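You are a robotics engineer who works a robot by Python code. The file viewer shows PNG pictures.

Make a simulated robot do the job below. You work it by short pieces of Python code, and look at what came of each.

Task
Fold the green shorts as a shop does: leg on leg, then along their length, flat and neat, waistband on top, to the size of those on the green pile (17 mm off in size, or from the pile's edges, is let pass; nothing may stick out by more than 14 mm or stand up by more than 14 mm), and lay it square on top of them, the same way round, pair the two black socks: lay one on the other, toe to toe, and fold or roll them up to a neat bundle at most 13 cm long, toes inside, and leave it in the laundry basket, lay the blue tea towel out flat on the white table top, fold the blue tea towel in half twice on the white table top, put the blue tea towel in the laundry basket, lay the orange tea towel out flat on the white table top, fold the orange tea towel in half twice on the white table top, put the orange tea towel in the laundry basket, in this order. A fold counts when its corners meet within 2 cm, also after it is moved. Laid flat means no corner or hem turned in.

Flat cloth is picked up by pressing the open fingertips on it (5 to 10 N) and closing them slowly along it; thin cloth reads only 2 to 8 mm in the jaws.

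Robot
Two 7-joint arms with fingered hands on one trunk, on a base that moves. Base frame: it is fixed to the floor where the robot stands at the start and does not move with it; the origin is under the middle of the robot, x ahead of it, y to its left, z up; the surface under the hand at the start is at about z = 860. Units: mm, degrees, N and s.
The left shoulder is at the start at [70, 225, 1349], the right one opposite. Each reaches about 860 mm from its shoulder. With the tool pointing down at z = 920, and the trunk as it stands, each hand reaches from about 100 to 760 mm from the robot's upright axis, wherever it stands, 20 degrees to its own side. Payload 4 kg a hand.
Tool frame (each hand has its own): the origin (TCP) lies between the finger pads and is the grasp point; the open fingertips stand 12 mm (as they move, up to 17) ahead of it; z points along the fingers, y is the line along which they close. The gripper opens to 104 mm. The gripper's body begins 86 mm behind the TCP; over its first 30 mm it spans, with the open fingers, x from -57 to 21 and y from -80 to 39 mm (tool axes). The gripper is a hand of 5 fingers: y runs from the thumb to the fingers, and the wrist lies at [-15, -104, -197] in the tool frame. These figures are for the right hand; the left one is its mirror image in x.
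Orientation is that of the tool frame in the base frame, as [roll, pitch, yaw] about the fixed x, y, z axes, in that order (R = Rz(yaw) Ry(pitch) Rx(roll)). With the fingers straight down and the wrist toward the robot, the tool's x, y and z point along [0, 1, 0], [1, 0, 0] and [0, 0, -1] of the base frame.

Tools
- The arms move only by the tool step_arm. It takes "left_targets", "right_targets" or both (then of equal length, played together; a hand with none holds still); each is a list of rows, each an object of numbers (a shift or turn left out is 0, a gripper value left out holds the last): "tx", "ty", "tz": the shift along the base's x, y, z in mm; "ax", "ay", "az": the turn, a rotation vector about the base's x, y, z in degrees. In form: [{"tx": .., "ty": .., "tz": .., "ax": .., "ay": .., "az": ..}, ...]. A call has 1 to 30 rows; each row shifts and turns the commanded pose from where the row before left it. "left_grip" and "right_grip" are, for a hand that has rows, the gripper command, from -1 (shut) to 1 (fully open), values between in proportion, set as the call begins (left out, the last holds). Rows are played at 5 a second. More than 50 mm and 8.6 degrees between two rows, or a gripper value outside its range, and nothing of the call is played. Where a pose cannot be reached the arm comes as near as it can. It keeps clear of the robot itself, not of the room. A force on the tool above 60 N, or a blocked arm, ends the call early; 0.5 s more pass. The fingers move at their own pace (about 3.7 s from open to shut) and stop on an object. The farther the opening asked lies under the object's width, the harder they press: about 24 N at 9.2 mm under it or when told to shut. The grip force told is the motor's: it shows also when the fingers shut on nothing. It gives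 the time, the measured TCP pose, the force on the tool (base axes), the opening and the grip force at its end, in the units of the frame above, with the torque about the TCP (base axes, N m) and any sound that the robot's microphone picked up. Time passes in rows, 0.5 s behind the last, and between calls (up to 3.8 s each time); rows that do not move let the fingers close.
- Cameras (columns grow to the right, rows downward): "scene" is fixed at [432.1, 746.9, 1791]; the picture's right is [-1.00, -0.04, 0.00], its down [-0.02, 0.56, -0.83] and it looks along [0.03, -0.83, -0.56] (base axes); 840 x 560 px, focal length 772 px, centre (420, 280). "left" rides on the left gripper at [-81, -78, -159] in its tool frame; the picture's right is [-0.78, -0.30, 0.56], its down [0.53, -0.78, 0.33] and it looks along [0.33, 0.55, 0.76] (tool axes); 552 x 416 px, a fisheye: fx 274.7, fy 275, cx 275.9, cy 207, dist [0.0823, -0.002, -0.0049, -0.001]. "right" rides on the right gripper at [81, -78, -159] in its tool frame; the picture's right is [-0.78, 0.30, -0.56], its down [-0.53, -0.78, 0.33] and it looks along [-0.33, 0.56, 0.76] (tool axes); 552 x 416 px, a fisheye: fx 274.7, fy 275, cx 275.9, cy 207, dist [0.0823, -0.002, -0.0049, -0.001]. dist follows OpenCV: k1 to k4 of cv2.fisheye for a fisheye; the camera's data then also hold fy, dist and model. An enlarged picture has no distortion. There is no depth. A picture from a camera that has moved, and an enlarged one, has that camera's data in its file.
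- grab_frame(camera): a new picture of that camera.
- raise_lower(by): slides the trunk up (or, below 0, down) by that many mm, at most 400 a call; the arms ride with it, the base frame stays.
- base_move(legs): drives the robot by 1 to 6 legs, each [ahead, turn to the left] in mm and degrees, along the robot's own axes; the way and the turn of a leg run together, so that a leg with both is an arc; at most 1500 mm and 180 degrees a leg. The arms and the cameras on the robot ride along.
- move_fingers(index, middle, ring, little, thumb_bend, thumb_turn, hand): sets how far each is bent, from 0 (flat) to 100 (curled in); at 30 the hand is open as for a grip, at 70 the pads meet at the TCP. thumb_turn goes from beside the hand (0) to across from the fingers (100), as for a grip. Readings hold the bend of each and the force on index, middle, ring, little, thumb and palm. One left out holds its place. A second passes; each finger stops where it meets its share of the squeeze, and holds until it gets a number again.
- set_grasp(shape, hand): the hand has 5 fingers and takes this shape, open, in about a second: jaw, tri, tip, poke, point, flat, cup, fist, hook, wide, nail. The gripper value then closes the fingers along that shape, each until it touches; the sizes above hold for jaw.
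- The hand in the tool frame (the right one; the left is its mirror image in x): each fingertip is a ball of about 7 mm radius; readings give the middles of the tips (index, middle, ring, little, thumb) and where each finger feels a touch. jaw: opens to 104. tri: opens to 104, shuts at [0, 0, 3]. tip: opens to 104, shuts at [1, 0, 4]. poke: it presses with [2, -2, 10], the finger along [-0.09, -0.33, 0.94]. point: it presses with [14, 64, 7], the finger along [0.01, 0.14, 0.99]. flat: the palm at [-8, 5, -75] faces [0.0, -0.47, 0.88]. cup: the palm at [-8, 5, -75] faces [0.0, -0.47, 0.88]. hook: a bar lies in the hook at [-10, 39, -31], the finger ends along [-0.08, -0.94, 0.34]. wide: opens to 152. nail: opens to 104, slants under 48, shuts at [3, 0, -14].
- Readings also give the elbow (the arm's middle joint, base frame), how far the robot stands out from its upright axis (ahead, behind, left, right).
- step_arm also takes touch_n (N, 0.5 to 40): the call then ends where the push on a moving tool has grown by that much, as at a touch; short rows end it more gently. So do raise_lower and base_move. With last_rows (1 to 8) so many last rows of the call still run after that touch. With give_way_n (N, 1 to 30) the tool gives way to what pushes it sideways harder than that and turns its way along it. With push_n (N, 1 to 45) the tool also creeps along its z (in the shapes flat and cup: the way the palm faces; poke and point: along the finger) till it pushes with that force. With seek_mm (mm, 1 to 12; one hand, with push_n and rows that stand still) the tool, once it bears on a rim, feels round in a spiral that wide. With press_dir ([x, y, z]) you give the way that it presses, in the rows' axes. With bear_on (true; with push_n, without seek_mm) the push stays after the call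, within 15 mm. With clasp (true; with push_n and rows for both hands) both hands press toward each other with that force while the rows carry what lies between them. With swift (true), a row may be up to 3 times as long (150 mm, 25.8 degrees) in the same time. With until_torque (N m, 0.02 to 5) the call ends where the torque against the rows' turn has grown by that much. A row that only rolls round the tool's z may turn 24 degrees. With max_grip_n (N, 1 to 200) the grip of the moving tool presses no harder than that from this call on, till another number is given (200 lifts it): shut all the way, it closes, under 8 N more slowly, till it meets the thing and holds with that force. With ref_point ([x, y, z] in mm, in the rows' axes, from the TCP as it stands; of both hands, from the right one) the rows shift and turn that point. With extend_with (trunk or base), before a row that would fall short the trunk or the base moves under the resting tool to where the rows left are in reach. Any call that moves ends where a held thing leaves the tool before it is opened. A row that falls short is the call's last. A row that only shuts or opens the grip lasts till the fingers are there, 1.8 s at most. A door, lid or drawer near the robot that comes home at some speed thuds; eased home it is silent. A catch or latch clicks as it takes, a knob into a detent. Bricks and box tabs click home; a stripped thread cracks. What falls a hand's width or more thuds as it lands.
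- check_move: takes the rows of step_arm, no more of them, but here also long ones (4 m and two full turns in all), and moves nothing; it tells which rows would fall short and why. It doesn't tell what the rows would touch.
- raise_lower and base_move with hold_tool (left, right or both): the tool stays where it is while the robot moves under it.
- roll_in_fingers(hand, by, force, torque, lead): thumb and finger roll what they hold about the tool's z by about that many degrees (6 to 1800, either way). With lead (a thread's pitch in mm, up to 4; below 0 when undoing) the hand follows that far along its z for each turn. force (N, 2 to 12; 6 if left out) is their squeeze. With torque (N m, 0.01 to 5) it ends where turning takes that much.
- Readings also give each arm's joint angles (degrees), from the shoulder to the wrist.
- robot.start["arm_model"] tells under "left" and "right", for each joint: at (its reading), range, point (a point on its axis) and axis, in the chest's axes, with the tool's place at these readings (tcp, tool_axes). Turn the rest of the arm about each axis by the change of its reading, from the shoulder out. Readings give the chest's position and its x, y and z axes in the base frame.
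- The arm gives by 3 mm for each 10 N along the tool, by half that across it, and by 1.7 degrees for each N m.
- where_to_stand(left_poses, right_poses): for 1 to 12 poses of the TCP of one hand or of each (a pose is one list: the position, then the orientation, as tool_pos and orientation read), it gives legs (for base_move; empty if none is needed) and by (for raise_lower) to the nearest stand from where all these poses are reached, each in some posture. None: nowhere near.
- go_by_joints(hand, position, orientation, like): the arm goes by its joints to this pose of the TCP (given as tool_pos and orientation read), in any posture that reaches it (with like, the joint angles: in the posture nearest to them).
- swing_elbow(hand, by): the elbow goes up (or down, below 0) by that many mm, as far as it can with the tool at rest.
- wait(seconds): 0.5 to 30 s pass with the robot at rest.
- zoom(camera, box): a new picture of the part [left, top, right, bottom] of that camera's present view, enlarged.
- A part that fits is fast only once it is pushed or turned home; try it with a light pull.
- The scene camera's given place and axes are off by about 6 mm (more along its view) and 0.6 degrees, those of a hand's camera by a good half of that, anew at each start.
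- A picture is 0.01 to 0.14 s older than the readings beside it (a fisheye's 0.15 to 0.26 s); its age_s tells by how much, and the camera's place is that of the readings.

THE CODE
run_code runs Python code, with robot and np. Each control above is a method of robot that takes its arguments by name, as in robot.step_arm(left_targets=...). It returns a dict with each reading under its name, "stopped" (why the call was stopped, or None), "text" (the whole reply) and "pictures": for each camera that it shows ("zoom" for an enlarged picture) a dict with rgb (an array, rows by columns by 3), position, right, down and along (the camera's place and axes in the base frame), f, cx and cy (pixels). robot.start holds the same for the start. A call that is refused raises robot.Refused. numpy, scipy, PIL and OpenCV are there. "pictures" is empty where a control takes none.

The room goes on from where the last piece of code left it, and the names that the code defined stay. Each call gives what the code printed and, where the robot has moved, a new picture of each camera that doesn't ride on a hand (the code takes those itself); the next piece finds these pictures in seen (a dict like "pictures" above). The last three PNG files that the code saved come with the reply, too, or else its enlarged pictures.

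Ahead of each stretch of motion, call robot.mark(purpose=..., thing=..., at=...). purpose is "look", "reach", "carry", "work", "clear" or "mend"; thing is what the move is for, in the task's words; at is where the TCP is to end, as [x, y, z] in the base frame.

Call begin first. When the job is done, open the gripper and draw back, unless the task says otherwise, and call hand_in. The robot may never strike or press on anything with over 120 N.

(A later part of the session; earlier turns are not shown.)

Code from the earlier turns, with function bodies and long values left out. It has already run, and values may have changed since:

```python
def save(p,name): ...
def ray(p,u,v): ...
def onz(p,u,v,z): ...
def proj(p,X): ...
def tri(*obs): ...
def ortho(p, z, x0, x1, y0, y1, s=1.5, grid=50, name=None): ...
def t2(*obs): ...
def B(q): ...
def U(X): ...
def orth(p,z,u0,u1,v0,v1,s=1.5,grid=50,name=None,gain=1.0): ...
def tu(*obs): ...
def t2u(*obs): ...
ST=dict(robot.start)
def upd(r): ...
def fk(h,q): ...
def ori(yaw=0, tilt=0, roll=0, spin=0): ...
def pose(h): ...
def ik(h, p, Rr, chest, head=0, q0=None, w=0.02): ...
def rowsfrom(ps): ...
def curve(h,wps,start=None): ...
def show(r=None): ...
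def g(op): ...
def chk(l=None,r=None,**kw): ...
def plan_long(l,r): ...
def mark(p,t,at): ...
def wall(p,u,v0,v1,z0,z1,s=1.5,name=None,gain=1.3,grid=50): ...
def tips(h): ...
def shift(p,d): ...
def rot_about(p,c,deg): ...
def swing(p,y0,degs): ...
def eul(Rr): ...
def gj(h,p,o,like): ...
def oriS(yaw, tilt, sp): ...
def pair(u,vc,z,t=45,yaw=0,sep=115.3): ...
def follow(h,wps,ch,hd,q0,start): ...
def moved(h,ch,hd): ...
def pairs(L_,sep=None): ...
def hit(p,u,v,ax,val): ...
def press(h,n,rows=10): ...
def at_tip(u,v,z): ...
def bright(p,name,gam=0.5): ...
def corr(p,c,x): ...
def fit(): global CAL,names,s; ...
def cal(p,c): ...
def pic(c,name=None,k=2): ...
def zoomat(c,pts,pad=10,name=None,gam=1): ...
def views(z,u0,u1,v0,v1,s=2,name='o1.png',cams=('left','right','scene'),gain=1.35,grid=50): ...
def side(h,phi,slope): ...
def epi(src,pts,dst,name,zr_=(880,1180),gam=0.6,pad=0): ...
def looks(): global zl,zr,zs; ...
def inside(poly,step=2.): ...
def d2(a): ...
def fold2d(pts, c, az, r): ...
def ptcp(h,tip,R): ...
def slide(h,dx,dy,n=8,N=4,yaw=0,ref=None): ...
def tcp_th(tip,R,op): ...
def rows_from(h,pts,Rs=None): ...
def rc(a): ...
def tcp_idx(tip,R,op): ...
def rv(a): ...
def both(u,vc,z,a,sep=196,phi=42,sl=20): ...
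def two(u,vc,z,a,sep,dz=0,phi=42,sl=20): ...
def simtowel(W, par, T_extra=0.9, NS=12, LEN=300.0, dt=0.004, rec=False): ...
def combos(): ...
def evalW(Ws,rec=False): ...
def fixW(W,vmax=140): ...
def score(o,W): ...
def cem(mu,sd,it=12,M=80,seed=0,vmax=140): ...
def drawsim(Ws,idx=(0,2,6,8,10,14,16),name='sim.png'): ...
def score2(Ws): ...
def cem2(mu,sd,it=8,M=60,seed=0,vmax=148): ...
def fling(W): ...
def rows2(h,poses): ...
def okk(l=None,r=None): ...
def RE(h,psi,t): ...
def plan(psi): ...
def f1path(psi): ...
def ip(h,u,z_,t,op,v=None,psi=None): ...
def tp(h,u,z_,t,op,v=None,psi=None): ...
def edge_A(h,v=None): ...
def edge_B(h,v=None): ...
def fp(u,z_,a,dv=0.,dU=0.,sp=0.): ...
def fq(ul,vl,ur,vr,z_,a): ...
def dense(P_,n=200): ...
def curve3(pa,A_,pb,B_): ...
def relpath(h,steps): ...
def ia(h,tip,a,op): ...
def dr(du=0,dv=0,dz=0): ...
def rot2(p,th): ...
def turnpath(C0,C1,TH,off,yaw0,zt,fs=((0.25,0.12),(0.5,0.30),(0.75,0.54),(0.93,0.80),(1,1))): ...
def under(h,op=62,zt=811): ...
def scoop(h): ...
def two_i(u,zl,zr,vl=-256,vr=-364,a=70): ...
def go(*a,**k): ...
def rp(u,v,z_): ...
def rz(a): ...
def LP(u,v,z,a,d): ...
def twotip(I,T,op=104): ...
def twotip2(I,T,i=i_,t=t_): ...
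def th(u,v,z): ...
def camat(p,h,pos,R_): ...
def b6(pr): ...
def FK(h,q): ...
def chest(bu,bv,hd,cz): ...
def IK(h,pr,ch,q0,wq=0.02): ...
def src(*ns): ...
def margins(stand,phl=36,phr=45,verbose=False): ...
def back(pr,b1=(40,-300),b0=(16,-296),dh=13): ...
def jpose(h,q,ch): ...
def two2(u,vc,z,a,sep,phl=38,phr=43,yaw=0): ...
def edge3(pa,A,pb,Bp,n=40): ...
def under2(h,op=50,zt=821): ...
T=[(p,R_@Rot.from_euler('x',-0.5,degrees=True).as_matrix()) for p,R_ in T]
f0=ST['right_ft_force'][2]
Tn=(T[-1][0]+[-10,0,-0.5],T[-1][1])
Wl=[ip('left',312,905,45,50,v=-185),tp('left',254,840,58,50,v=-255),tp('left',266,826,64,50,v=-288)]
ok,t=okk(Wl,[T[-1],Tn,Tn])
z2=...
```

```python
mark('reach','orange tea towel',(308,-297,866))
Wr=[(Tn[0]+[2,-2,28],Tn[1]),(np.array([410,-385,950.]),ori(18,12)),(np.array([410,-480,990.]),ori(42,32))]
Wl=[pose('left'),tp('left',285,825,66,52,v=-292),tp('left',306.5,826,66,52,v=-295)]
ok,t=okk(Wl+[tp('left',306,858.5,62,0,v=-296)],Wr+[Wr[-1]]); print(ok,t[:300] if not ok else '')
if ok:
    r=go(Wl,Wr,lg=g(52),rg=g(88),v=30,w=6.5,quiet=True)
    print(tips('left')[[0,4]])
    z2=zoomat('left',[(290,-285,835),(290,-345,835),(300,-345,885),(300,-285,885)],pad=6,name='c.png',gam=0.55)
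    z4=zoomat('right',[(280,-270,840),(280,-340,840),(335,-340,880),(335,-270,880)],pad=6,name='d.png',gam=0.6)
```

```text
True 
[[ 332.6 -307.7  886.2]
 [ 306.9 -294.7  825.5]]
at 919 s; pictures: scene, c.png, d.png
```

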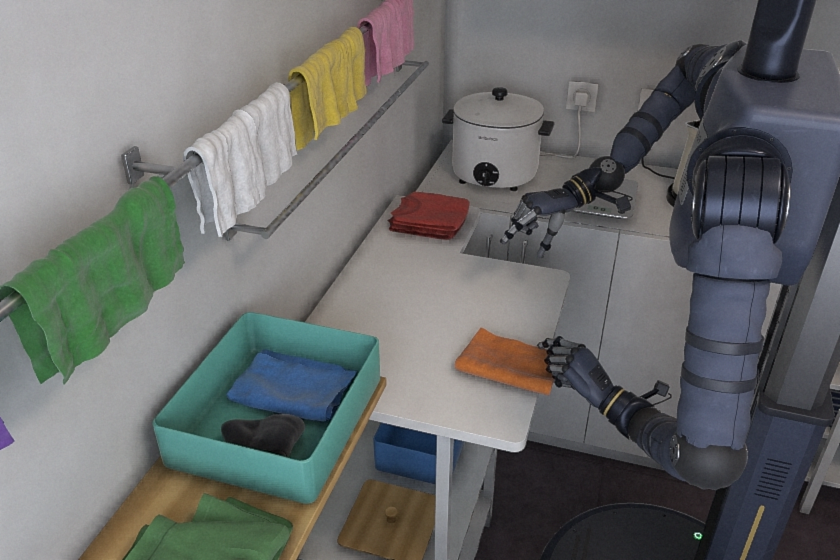

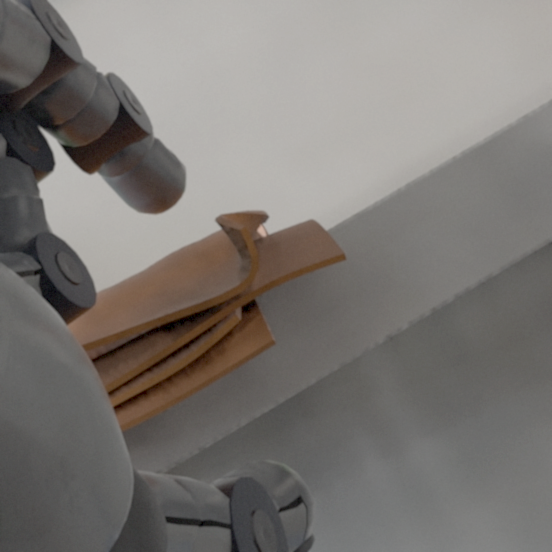

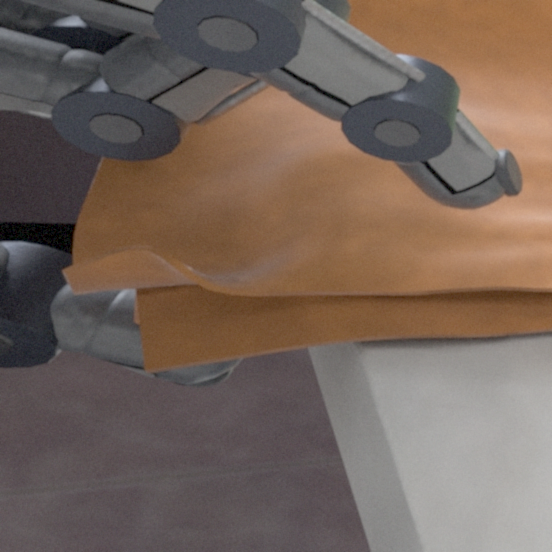

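```python
print('top',tu((z2,216,219),(z4,63,270)),tu((z2,268,214),(z4,63,270)))
print('second',tu((z2,346,257),(z4,145,371)))
print('bottom?',tu((z2,275,342),(z4,135,320)),'third?',tu((z2,240,313),(z4,135,320)))
for n,uv in dict(third=(240,313),bottom=(275,342)).items(): print(n,[hit(z2,*uv,0,u).tolist() for u in (290,296,302)])
```

```text
top (array([ 287.2, -312.1,  866.6]), [1.7, 1.7]) (array([ 286.9, -316.5,  865.8]), [2.1, 2.1])
second (array([ 295.6, -326.1,  853.2]), [0.4, 0.4])
bottom? (array([ 297.1, -309.4,  847.6]), [0.5, 0.5]) third? (array([ 296.6, -309.2,  852.1]), [2.6, 2.6])
third [[290.0, -307.0, 854.0], [296.0, -307.0, 854.0], [302.0, -308.0, 854.0]]
bottom [[290.0, -309.0, 847.0], [296.0, -310.0, 847.0], [302.0, -310.0, 847.0]]
at 919 s; pictures: none, as the robot has not moved
```

```python
views(872,270,500,-370,-170,s=3,name='o1.png',cams=('right','scene'),grid=20)
z5=zoomat('scene',[(275,-190,850),(490,-190,860),(490,-350,880),(275,-350,890)],pad=4,name='b.png',gam=0.7)
z6=zoomat('right',[(275,-190,850),(490,-190,860),(490,-350,880),(275,-350,890)],pad=4,name='c.png',gam=0.7)
```

```text
at 919 s; pictures: o1.png, b.png, c.png
```

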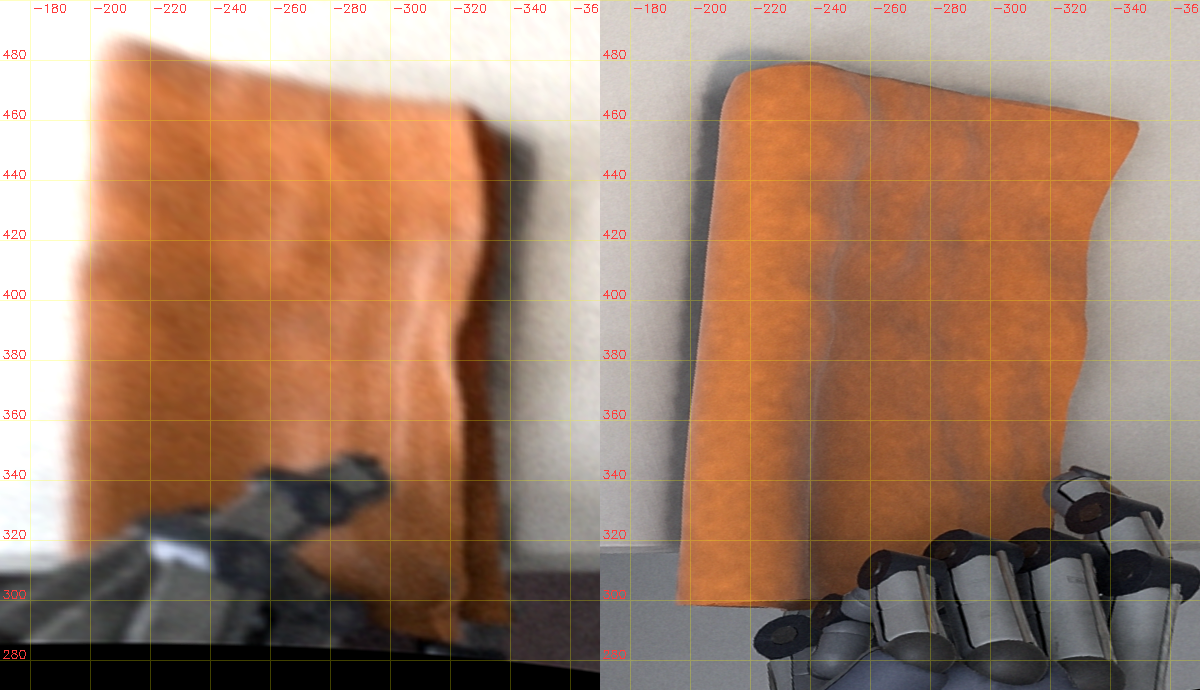

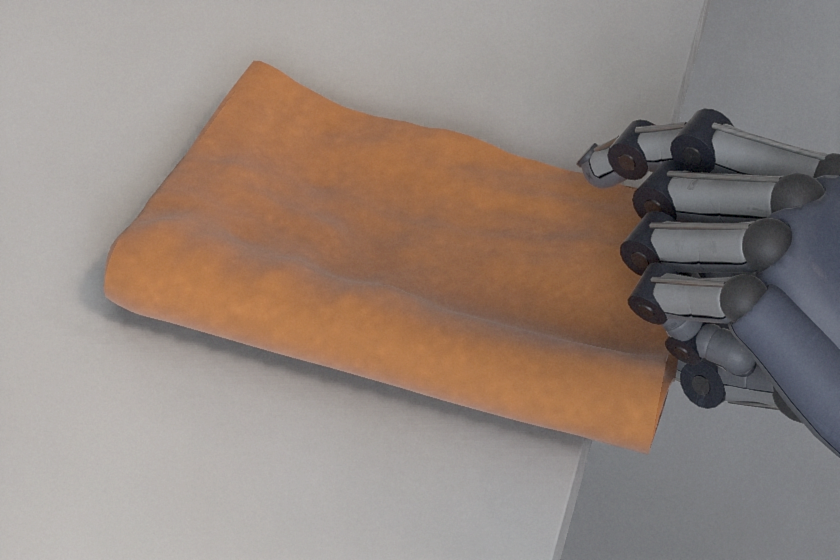

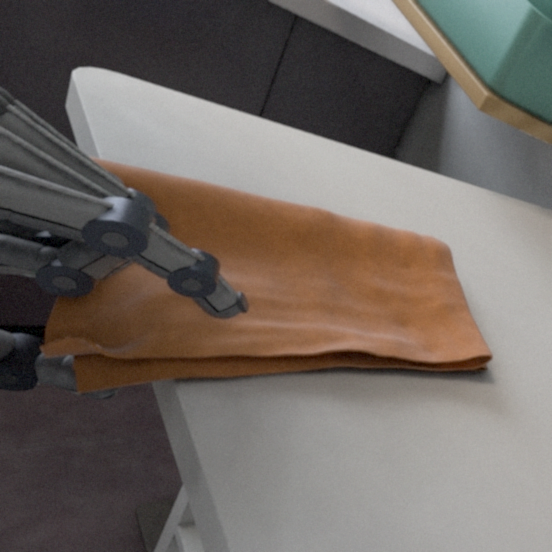

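```python
print('fold-end flap corner',tu((z5,257,62),(z6,492,358)))
ft=np.array(ST['right_fingertips']); i_,t_=ft[0],ft[4]; print(i_,t_,ST['right_opening'])
def rr(dv,z,du=0): return twotip2((432+du,-226+dv,z),(330+du,-218+dv,z),i_,t_)
Wr=[(np.array([395,-330,945.]),ori(12,10)),rr(-4,915),rr(0,897)]
Wl=[tp('left',280,825,66,52,v=-293),tp('left',252,826,65,52,v=-290),tp('left',250,826,65,52,v=-290)]
S=[rr(0,883),rr(5,879.5),rr(11,876.5)]
ok,t=okk(Wl+[Wl[-1]]*4,Wr+S+[rr(11,868,36)]); print(ok,t[:300] if not ok else '')
if ok:
    mark('mend','orange tea towel',S[-1][0])
    r=go(Wl,Wr,v=28,w=6.5,quiet=True); print(tips('right')[[0,4]])
    zA=zoomat('left',[(290,-190,840),(290,-345,840),(300,-345,895),(300,-190,895)],pad=6,name=None,gam=0.55)
    r=go(None,S,v=5,quiet=True); print(tips('right')[[0,4]])
    z1=zoomat('left',[(290,-190,840),(290,-345,840),(300,-345,895),(300,-190,895)],pad=6,name='c.png',gam=0.55)
    z2=zoomat('left',[(290,-285,840),(290,-340,840),(300,-340,880),(300,-285,880)],pad=4,name='d.png',gam=0.55)
    views(872,270,500,-370,-170,s=3,name='o1.png',cams=('right','scene'),grid=20)
```

```text
fold-end flap corner (array([ 455.6, -337.7,  880.5]), [0.1, 0.1])
[ 0.5 51.5  4.3] [ -0.3 -52.    3.1] 87.4
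True 
[[ 432.7 -225.7  897.9]
 [ 329.5 -218.   896.9]]
[[ 431.5 -214.1  876.3]
 [ 328.3 -206.2  876.5]]
at 924 s; pictures: scene, c.png, d.png, o1.png
```

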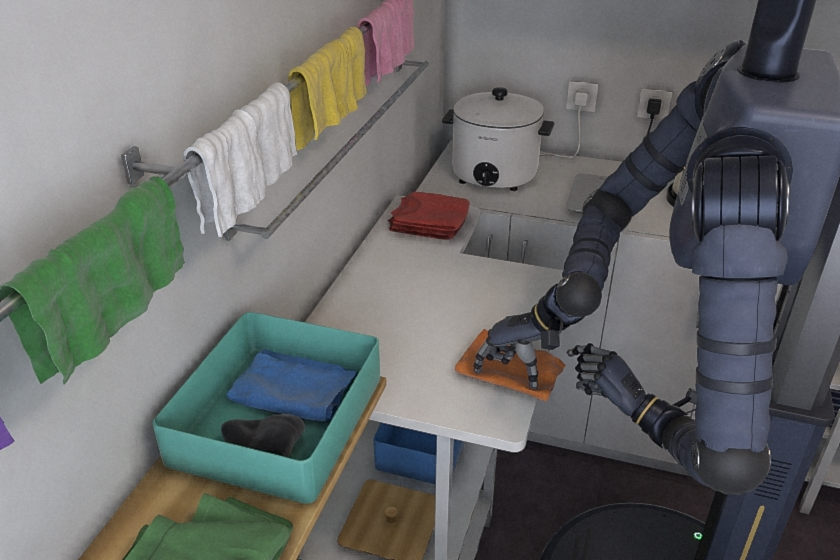

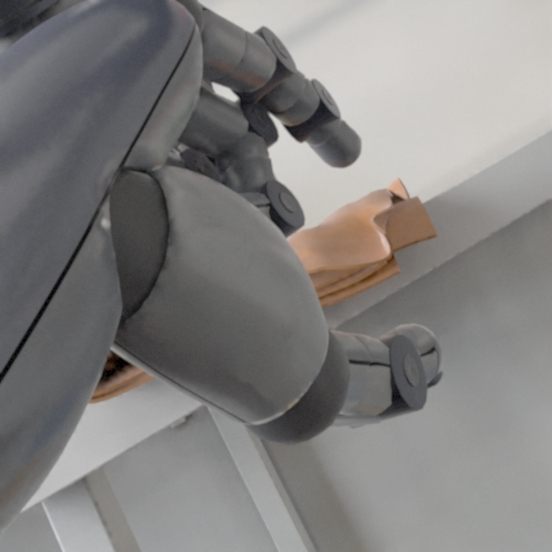

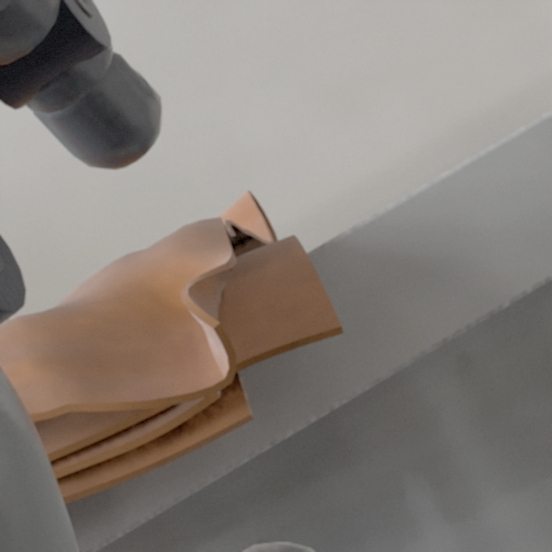

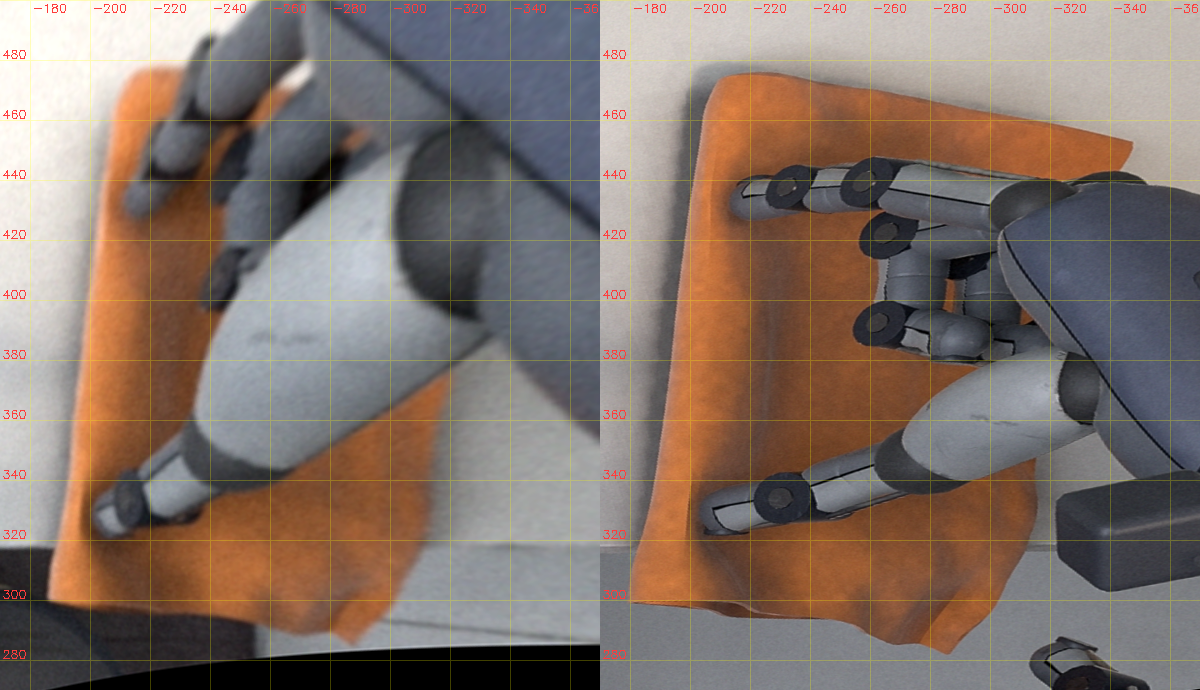

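```python
for n,uv in dict(top=(218,325),second=(342,330),third=(220,397),bottom=(252,417)).items():
    print(n,[hit(z2,*uv,0,u).tolist() for u in (286,292,298)])
z4=zoomat('right',[(280,-270,840),(280,-325,840),(335,-325,880),(335,-270,880)],pad=6,name='d.png',gam=0.6)
z5=zoomat('scene',[(275,-180,850),(490,-180,860),(490,-350,880),(275,-350,890)],pad=4,name='b.png',gam=0.7)
print(tu((z2,250,191),(z5,275,65)))
```

```text
top [[286.0, -302.0, 856.0], [292.0, -302.0, 856.0], [298.0, -303.0, 856.0]]
second [[286.0, -316.0, 847.0], [292.0, -316.0, 847.0], [298.0, -317.0, 847.0]]
third [[286.0, -298.0, 847.0], [292.0, -298.0, 847.0], [298.0, -298.0, 847.0]]
bottom [[286.0, -300.0, 843.0], [292.0, -300.0, 843.0], [298.0, -300.0, 843.0]]
(array([ 452.4, -331.4,  882.5]), [0.9, 0.9])
at 924 s; pictures: d.png, b.png
```

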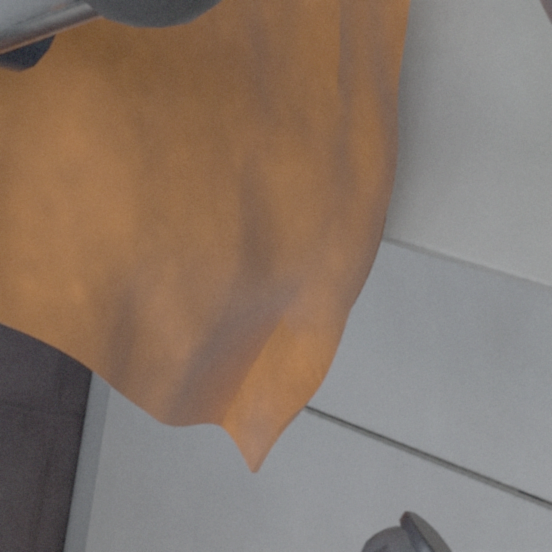

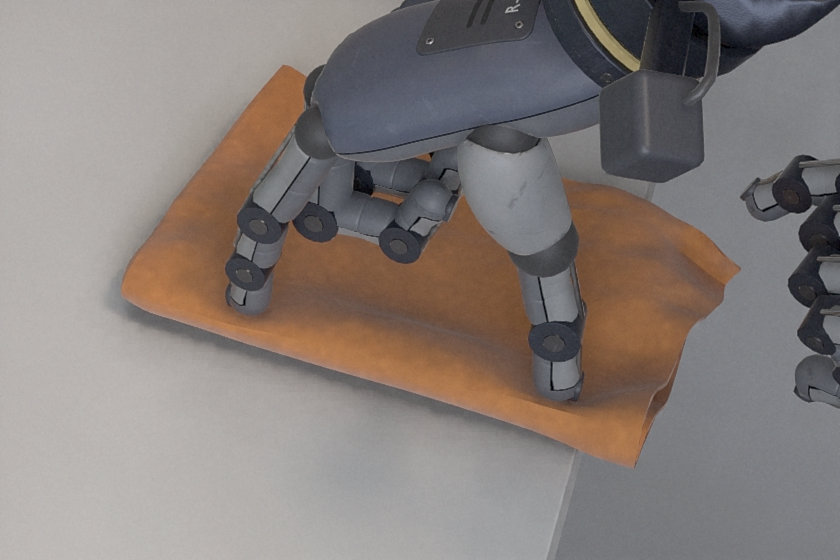

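```python
f0=ST['right_ft_force'][2]
r=go(None,[rr(11,867.5)],n=3,quiet=True); print(tips('right')[[0,4]],ST['right_ft_force'][2]-f0)
if ST['right_ft_force'][2]-f0>2.5:
    r=go(None,[rr(11,867.5,37)],n=5,quiet=True,sr=rr(11,867.5)); print(tips('right')[[0,4]])
z2=zoomat('left',[(322,-285,850),(322,-335,850),(335,-335,885),(335,-285,885)],pad=4,name='d.png',gam=0.55)
z4=zoomat('right',[(312,-280,860),(312,-335,860),(365,-335,880),(365,-280,880)],pad=6,name='c.png',gam=0.6)
views(868,300,530,-370,-170,s=3,name='o1.png',cams=('right','scene'),grid=20)
```

```text
[[ 433.1 -214.9  869.5]
 [ 329.9 -207.5  869.5]] 5.6
[[ 469.3 -215.4  870.2]
 [ 363.9 -205.8  869.9]]
at 926 s; pictures: scene, d.png, c.png, o1.png
```

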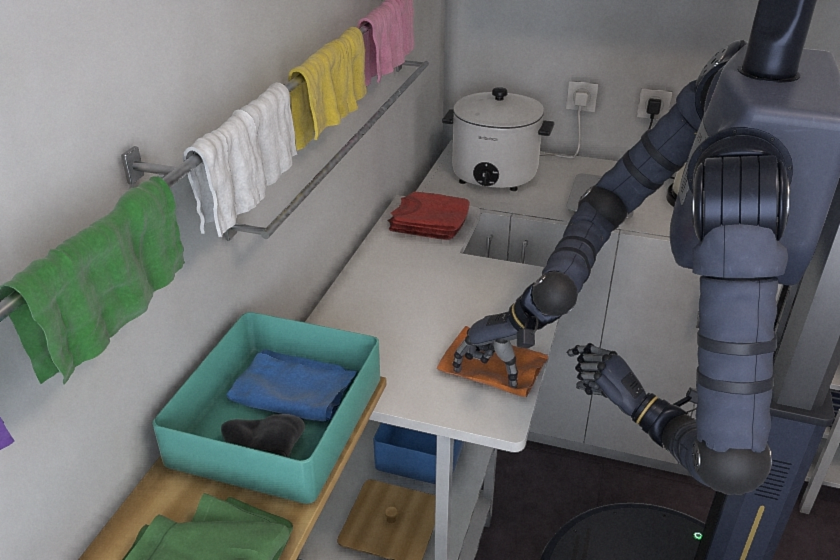

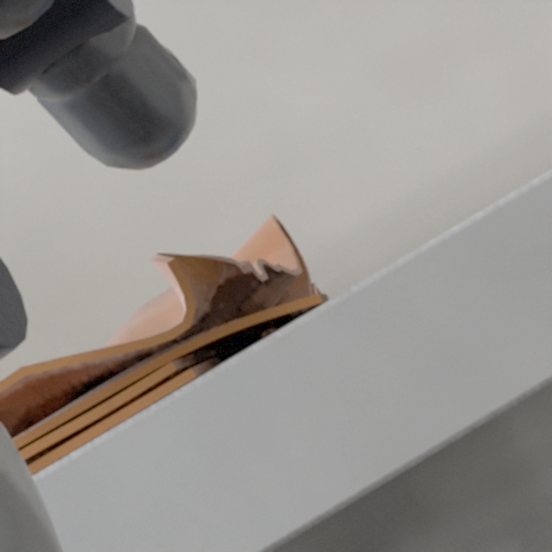

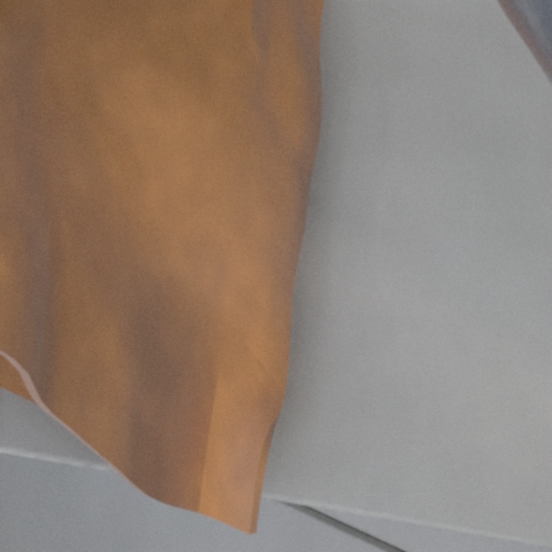

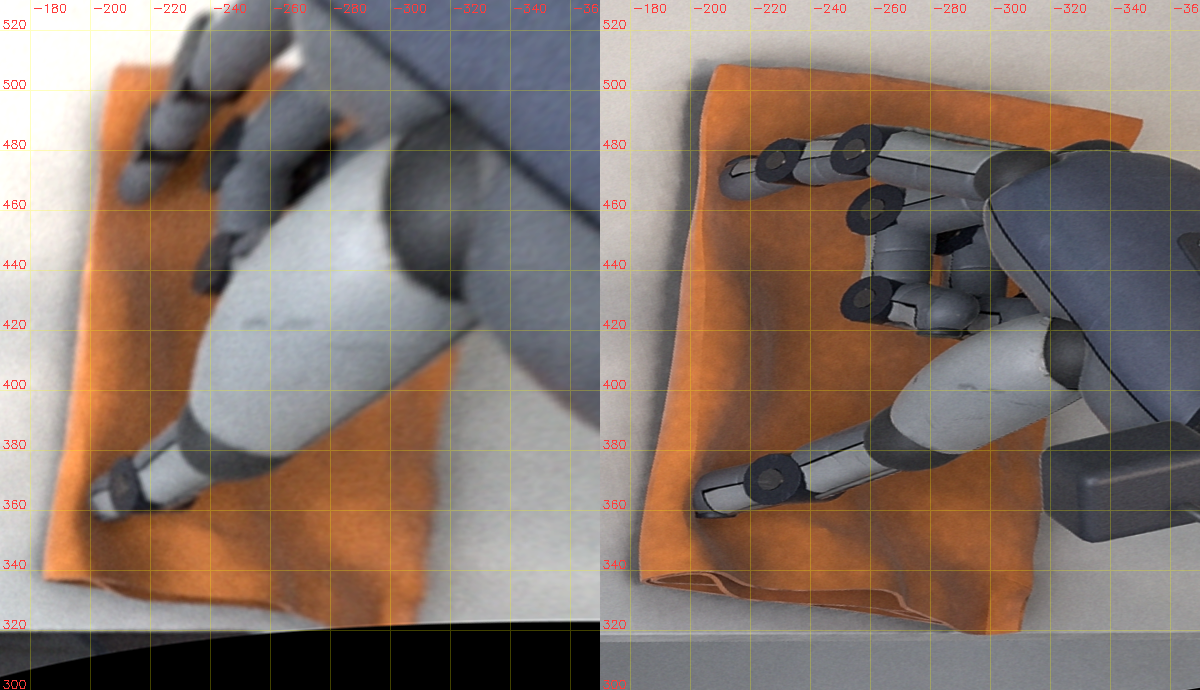

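```python
print('top',tu((z2,155,258),(z4,253,533)))
for n,uv in dict(second=(326,297),third=(190,362),bottom=(196,373)).items():
    print(n,[hit(z2,*uv,0,u).tolist() for u in (322,328,334)])
print('outline',[hit(z4,*uv,2,863).tolist() for uv in ((258,530),(265,450),(285,400),(295,270),(320,130))])
z5=zoomat('scene',[(312,-260,860),(370,-260,860),(370,-335,885),(312,-335,885)],pad=3,name='b.png',gam=0.7)
print(U(np.array(z4['position'])),U(np.array(z2['position'])))
```

```text
top (array([ 317.6, -298.5,  875. ]), [1.0, 1.0])
second [[322.0, -314.0, 860.0], [328.0, -314.0, 860.0], [334.0, -315.0, 860.0]]
third [[322.0, -295.0, 861.0], [328.0, -295.0, 862.0], [334.0, -295.0, 862.0]]
bottom [[322.0, -295.0, 860.0], [328.0, -295.0, 860.0], [334.0, -295.0, 860.0]]
outline [[315.0, -314.0, 863.0], [324.0, -315.0, 863.0], [330.0, -318.0, 863.0], [345.0, -319.0, 863.0], [364.0, -323.0, 863.0]]
[ 348.37114203 -127.86767282 1029.11725637] [  64.69345564 -293.32245824  852.42526947]
at 926 s; pictures: b.png
```

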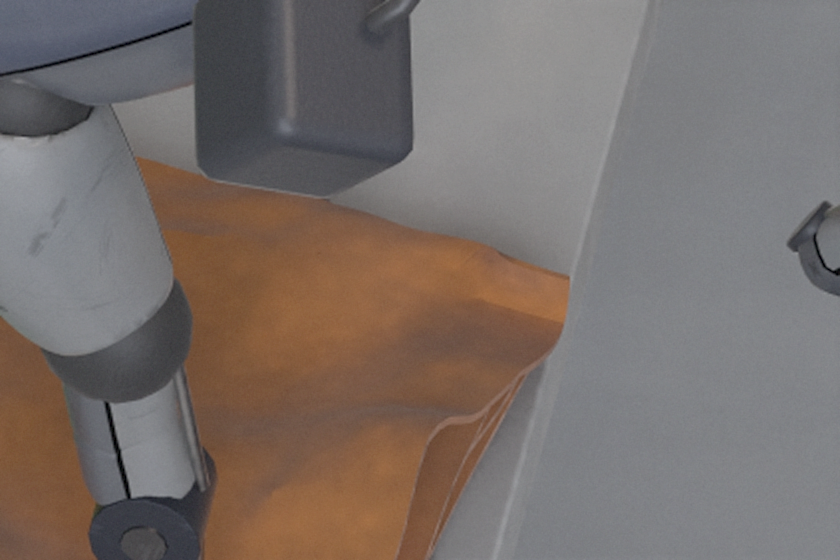

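```python
Wl=[ip('left',300,890,48,48,v=-288),ip('left',325,884,36,48,v=-285),ip('left',327,878,35,48,v=-290)]
Sw=[ip('left',327,875.5,35,48,v=-300),ip('left',327,871,35,48,v=-307),ip('left',327,864.5,35,48,v=-310)]
ok,t=okk(Wl+Sw,None); print(ok,t[:300] if not ok else '')
if ok:
    mark('mend','orange tea towel',Sw[-1][0])
    r=go(Wl,None,lg=g(48),v=18,w=6,quiet=True); f0=ST['left_ft_force'][2]; print(tips('left')[[0,4]])
    r=go(Sw,None,v=5,quiet=True,ease=False); print(tips('left')[[0,4]],ST['left_ft_force'][2]-f0)
    z2=zoomat('left',[(315,-270,850),(315,-335,850),(335,-335,885),(335,-270,885)],pad=4,name='d.png',gam=0.55)
    z4=zoomat('right',[(312,-270,860),(312,-335,860),(365,-335,880),(365,-270,880)],pad=6,name='c.png',gam=0.6)
```

```text
True 
[[ 327.7 -289.7  878.8]
 [ 280.2 -267.2  843.7]]
[[ 329.2 -311.4  867.6]
 [ 279.8 -288.   831. ]] 3.5999999999999996
at 930 s; pictures: scene, d.png, c.png
```

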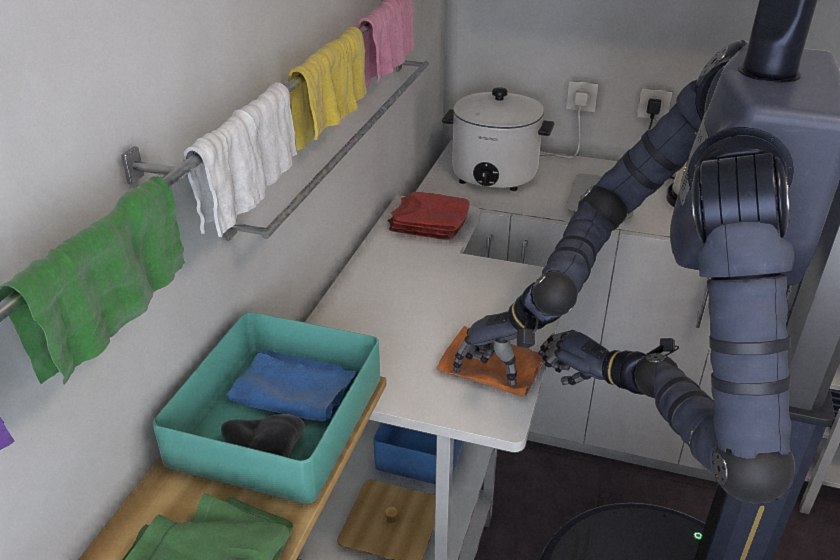

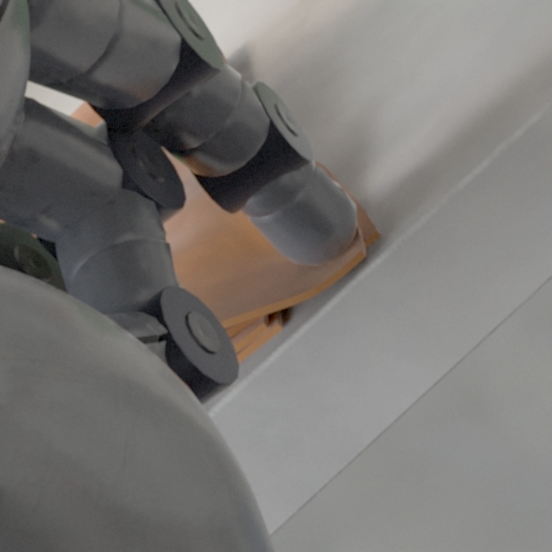

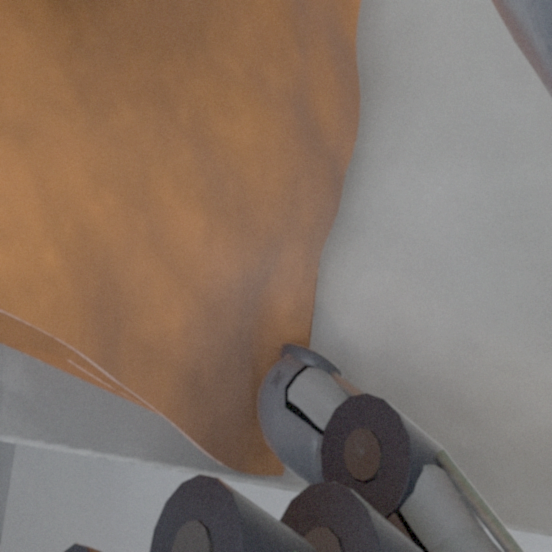

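```python
e0=rr(11,867.5,37); e1=twotip2((469,-215-4,867.5),(367,-207-12,867.5),i_,t_)
zb=z2
r=go(None,[e1],n=4,quiet=True,sr=e0); print(tips('right')[[0,4]],tips('left')[[0]])
z2=zoomat('left',[(315,-270,850),(315,-335,850),(335,-335,885),(335,-270,885)],pad=4,name='d.png',gam=0.55)
z4=zoomat('right',[(312,-190,860),(312,-335,860),(400,-335,880),(400,-190,880)],pad=6,name='c.png',gam=0.6)
z5=zoomat('scene',[(305,-180,850),(520,-180,860),(520,-350,880),(305,-350,890)],pad=4,name='b.png',gam=0.7)
```

```text
[[ 468.8 -219.2  869.6]
 [ 366.  -217.5  869.8]] [[ 328.5 -310.   867.6]]
at 931 s; pictures: scene, d.png, c.png, b.png
```

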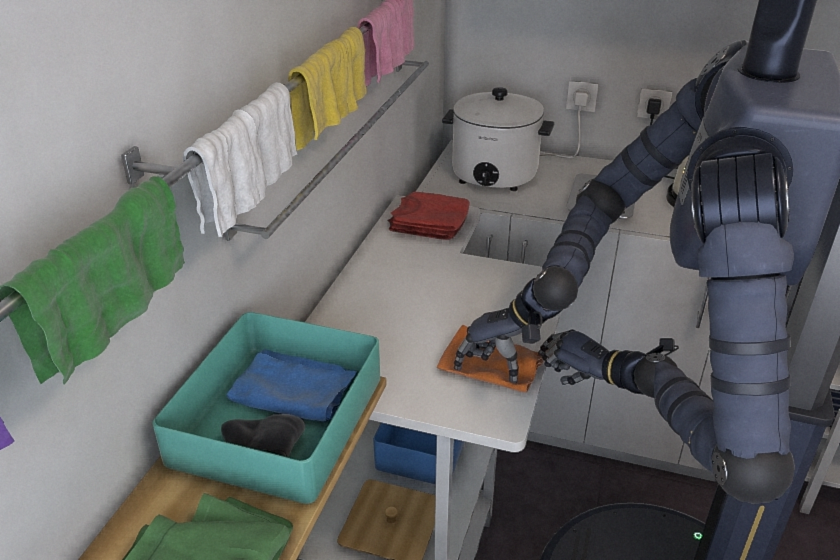

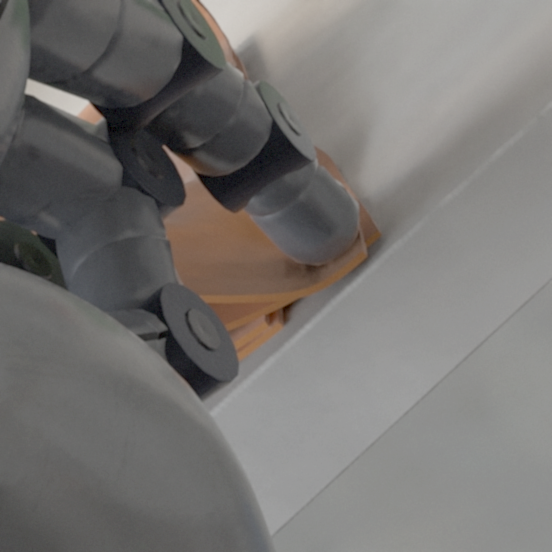

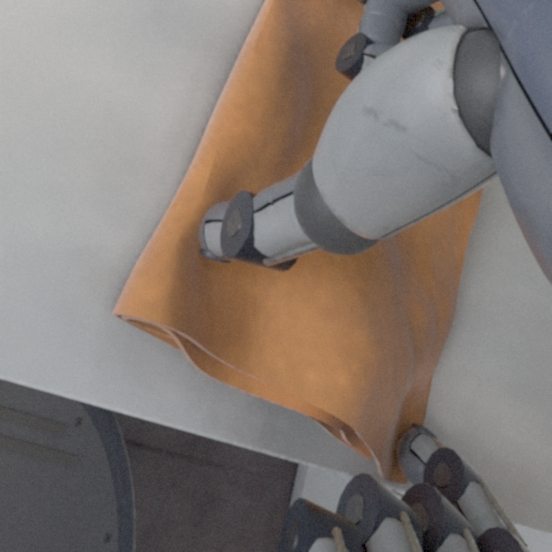

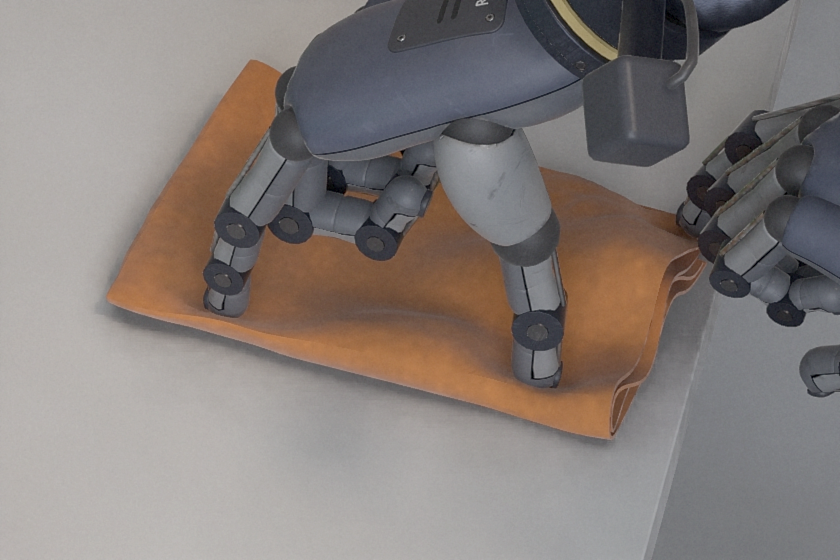

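```python
Wl=[ip('left',326,884,36,48,v=-308),ip('left',290,890,50,48,v=-270),tp('left',250,828,64,48,v=-235)]
e2=twotip2((469-25,-219,867.5),(367-25,-218,867.5),i_,t_)
ok,t=okk(Wl+[Wl[-1]],[e1,e1,e1,e2]); print(ok,t[:300] if not ok else '')
if ok:
    mark('mend','orange tea towel',e2[0])
    r=go(Wl,None,v=22,w=6.5,quiet=True)
    z2=zoomat('left',[(318,-275,850),(318,-340,850),(335,-340,885),(335,-275,885)],pad=4,name='c.png',gam=0.55)
    for n,uv in {}.items(): pass
    zc=z2
    r=go(None,[e2],n=4,quiet=True,sr=e1); print(tips('right')[[0,4]])
    z2=zoomat('left',[(295,-275,845),(295,-340,845),(310,-340,885),(310,-275,885)],pad=4,name='d.png',gam=0.55)
    z5=zoomat('scene',[(285,-180,850),(500,-180,860),(500,-350,880),(285,-350,890)],pad=4,name='b.png',gam=0.7)
```

```text
True 
[[ 445.6 -219.1  869.4]
 [ 344.3 -217.6  869.3]]
at 934 s; pictures: scene, c.png, d.png, b.png
```

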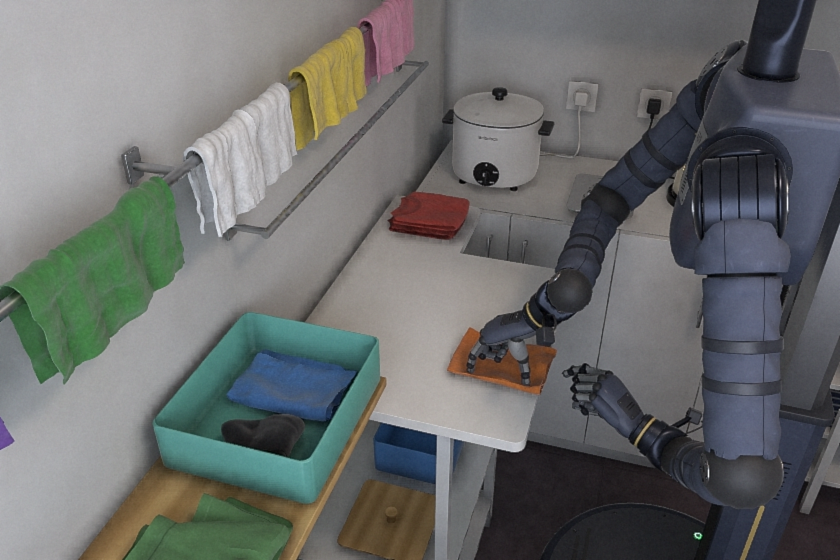

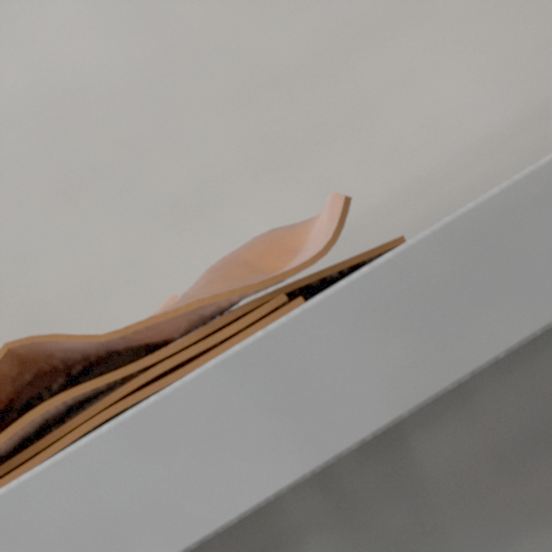

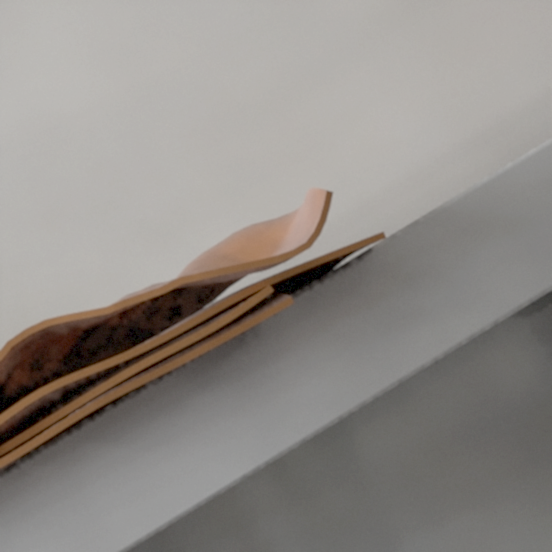

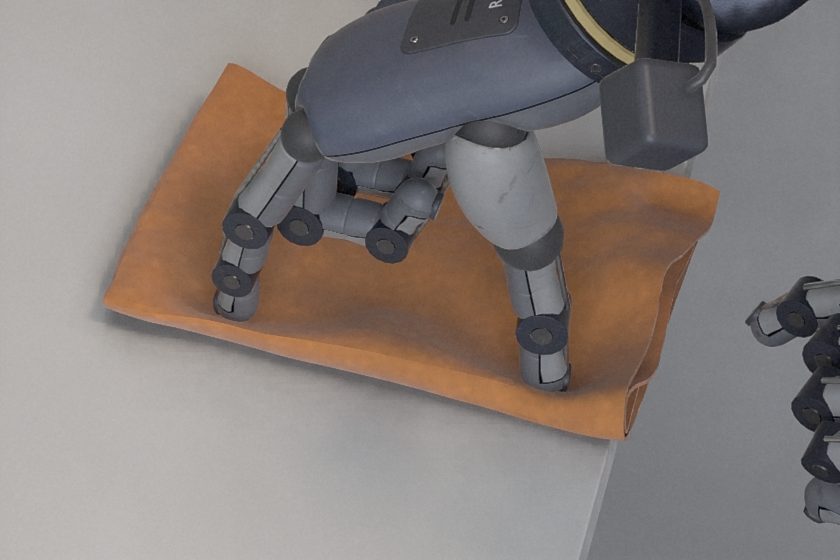

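```python
for n,uv in dict(top=(345,196),second=(405,239),third=(288,296),bottom=(304,299)).items(): print(n,[hit(zc,*uv,0,u).tolist() for u in (318,324,330)])
print()
def hitf(p,u,v,ax,val):
    o,d=ray(p,u,v); o=U(o);d=U(d); return (o+d*(val-o[ax])/d[ax]).round(1)
for n,uv in dict(top=(325,190),second=(385,235),third=(272,288),bottom=(292,299)).items(): print(n,[hitf(z2,*uv,0,u).tolist() for u in (296,302,308)])
print('top',tu((z2,325,190),(z5,718,191)))
z4=zoomat('right',[(290,-280,860),(290,-335,860),(340,-335,880),(340,-280,880)],pad=6,name='c.png',gam=0.6)
z6=zoomat('scene',[(290,-270,860),(345,-270,860),(345,-340,880),(290,-340,880)],pad=3,name='b.png',gam=0.7)
```

```text
top [[318.0, -321.0, 869.0], [324.0, -323.0, 870.0], [330.0, -325.0, 870.0]]
second [[318.0, -325.0, 859.0], [324.0, -327.0, 859.0], [330.0, -330.0, 859.0]]
third [[318.0, -306.0, 861.0], [324.0, -307.0, 861.0], [330.0, -309.0, 861.0]]
bottom [[318.0, -307.0, 859.0], [324.0, -309.0, 859.0], [330.0, -311.0, 860.0]]

top [[296.0, -320.1, 869.5], [302.0, -322.2, 869.9], [308.0, -324.4, 870.3]]
second [[296.0, -324.0, 858.7], [302.0, -326.3, 858.8], [308.0, -328.6, 858.9]]
third [[296.0, -304.3, 860.8], [302.0, -306.1, 860.9], [308.0, -307.8, 861.1]]
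bottom [[296.0, -306.0, 857.7], [302.0, -307.8, 857.8], [308.0, -309.6, 857.9]]
top (array([ 306.3, -324.6,  871. ]), [1.1, 1.1])
at 934 s; pictures: c.png, b.png
```

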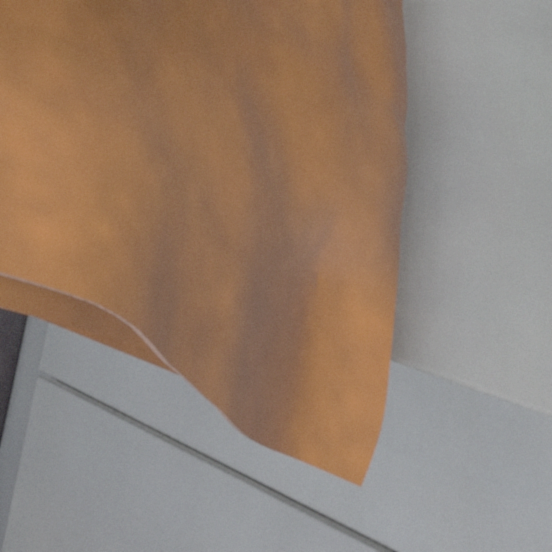

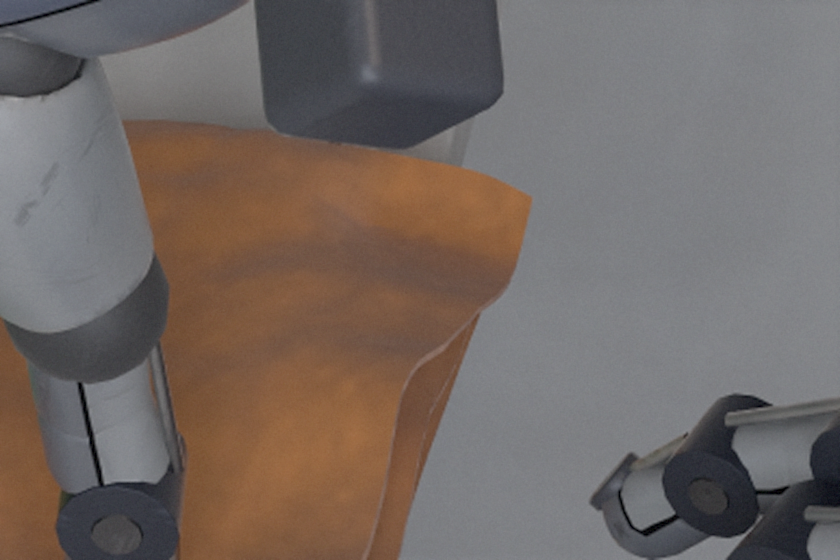

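```python
e3=twotip2((469-36,-219,867.5),(367-37,-218,867.5),i_,t_)
PS=30
def tr(u,z,t,op,v): return tp('right',u,z,t,op,v=v,psi=PS)
Wr=[(e3[0]+[2,-2,28],e3[1]),(np.array([335,-300,915.]),RE('right',15,22)),tr(266,852,44,44,-345),tr(278,830,58,44,-332),tr(292,828,63,44,-325)]
Wl=[tp('left',250,828,64,48,v=-190),tp('left',250,828,64,48,v=-125)]
ok,t=okk(Wl+[Wl[-1]]*4,[e3]+Wr); print(ok,t[:300] if not ok else '')
if ok:
    mark('mend','orange tea towel',(308,-317,866))
    r=go(Wl[:1],[e3],n=3,quiet=True,sr=e2)
    r=go(Wl[1:],Wr[:1],n=3,ease=False,quiet=True)
    r=go(None,Wr[1:],rg=g(44),v=22,w=6.5)
    print(tips('right')[[0,4]])
    z2=zoomat('left',[(295,-195,845),(295,-340,845),(310,-340,890),(310,-195,890)],pad=4,name='c.png',gam=0.55)
    z4=zoomat('right',[(290,-285,840),(290,-340,840),(310,-340,885),(310,-285,885)],pad=4,name='d.png',gam=0.55)
    z5=zoomat('scene',[(280,-180,850),(490,-180,860),(490,-350,880),(280,-350,890)],pad=4,name='b.png',gam=0.7)
```

```text
True 
left pos [ 261.2 -130.2  857.4] y [ 0.39 -0.18  0.9 ] z [ 0.82 -0.38 -0.43] F [2.5 1.7 2. ] open 48.2 grip 0.0 ff [0.1, 0.1, 0.1, 0.0, 0.0, 0.0] q [-14, 45, -73, 84, -127, -80, 149] elb [  40.  146. 1108.]
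right pos [ 302.6 -319.1  855.4] y [0.39 0.23 0.89] z [ 0.77  0.44 -0.45] F [-0.4  2.5  3.3] open 44.0 grip 0.0 ff [0.0, 0.0, 0.0, 0.0, 0.1, 0.0] q [25, 25, -123, 84, -92, -90, 130] elb [ 199. -654. 1066.]
t 939.5 base [  17. -299.] -1.1 chest z 1347.8
[[ 317.2 -310.7  879.5]
 [ 293.4 -324.8  827.3]]
at 940 s; pictures: scene, c.png, d.png, b.png
```

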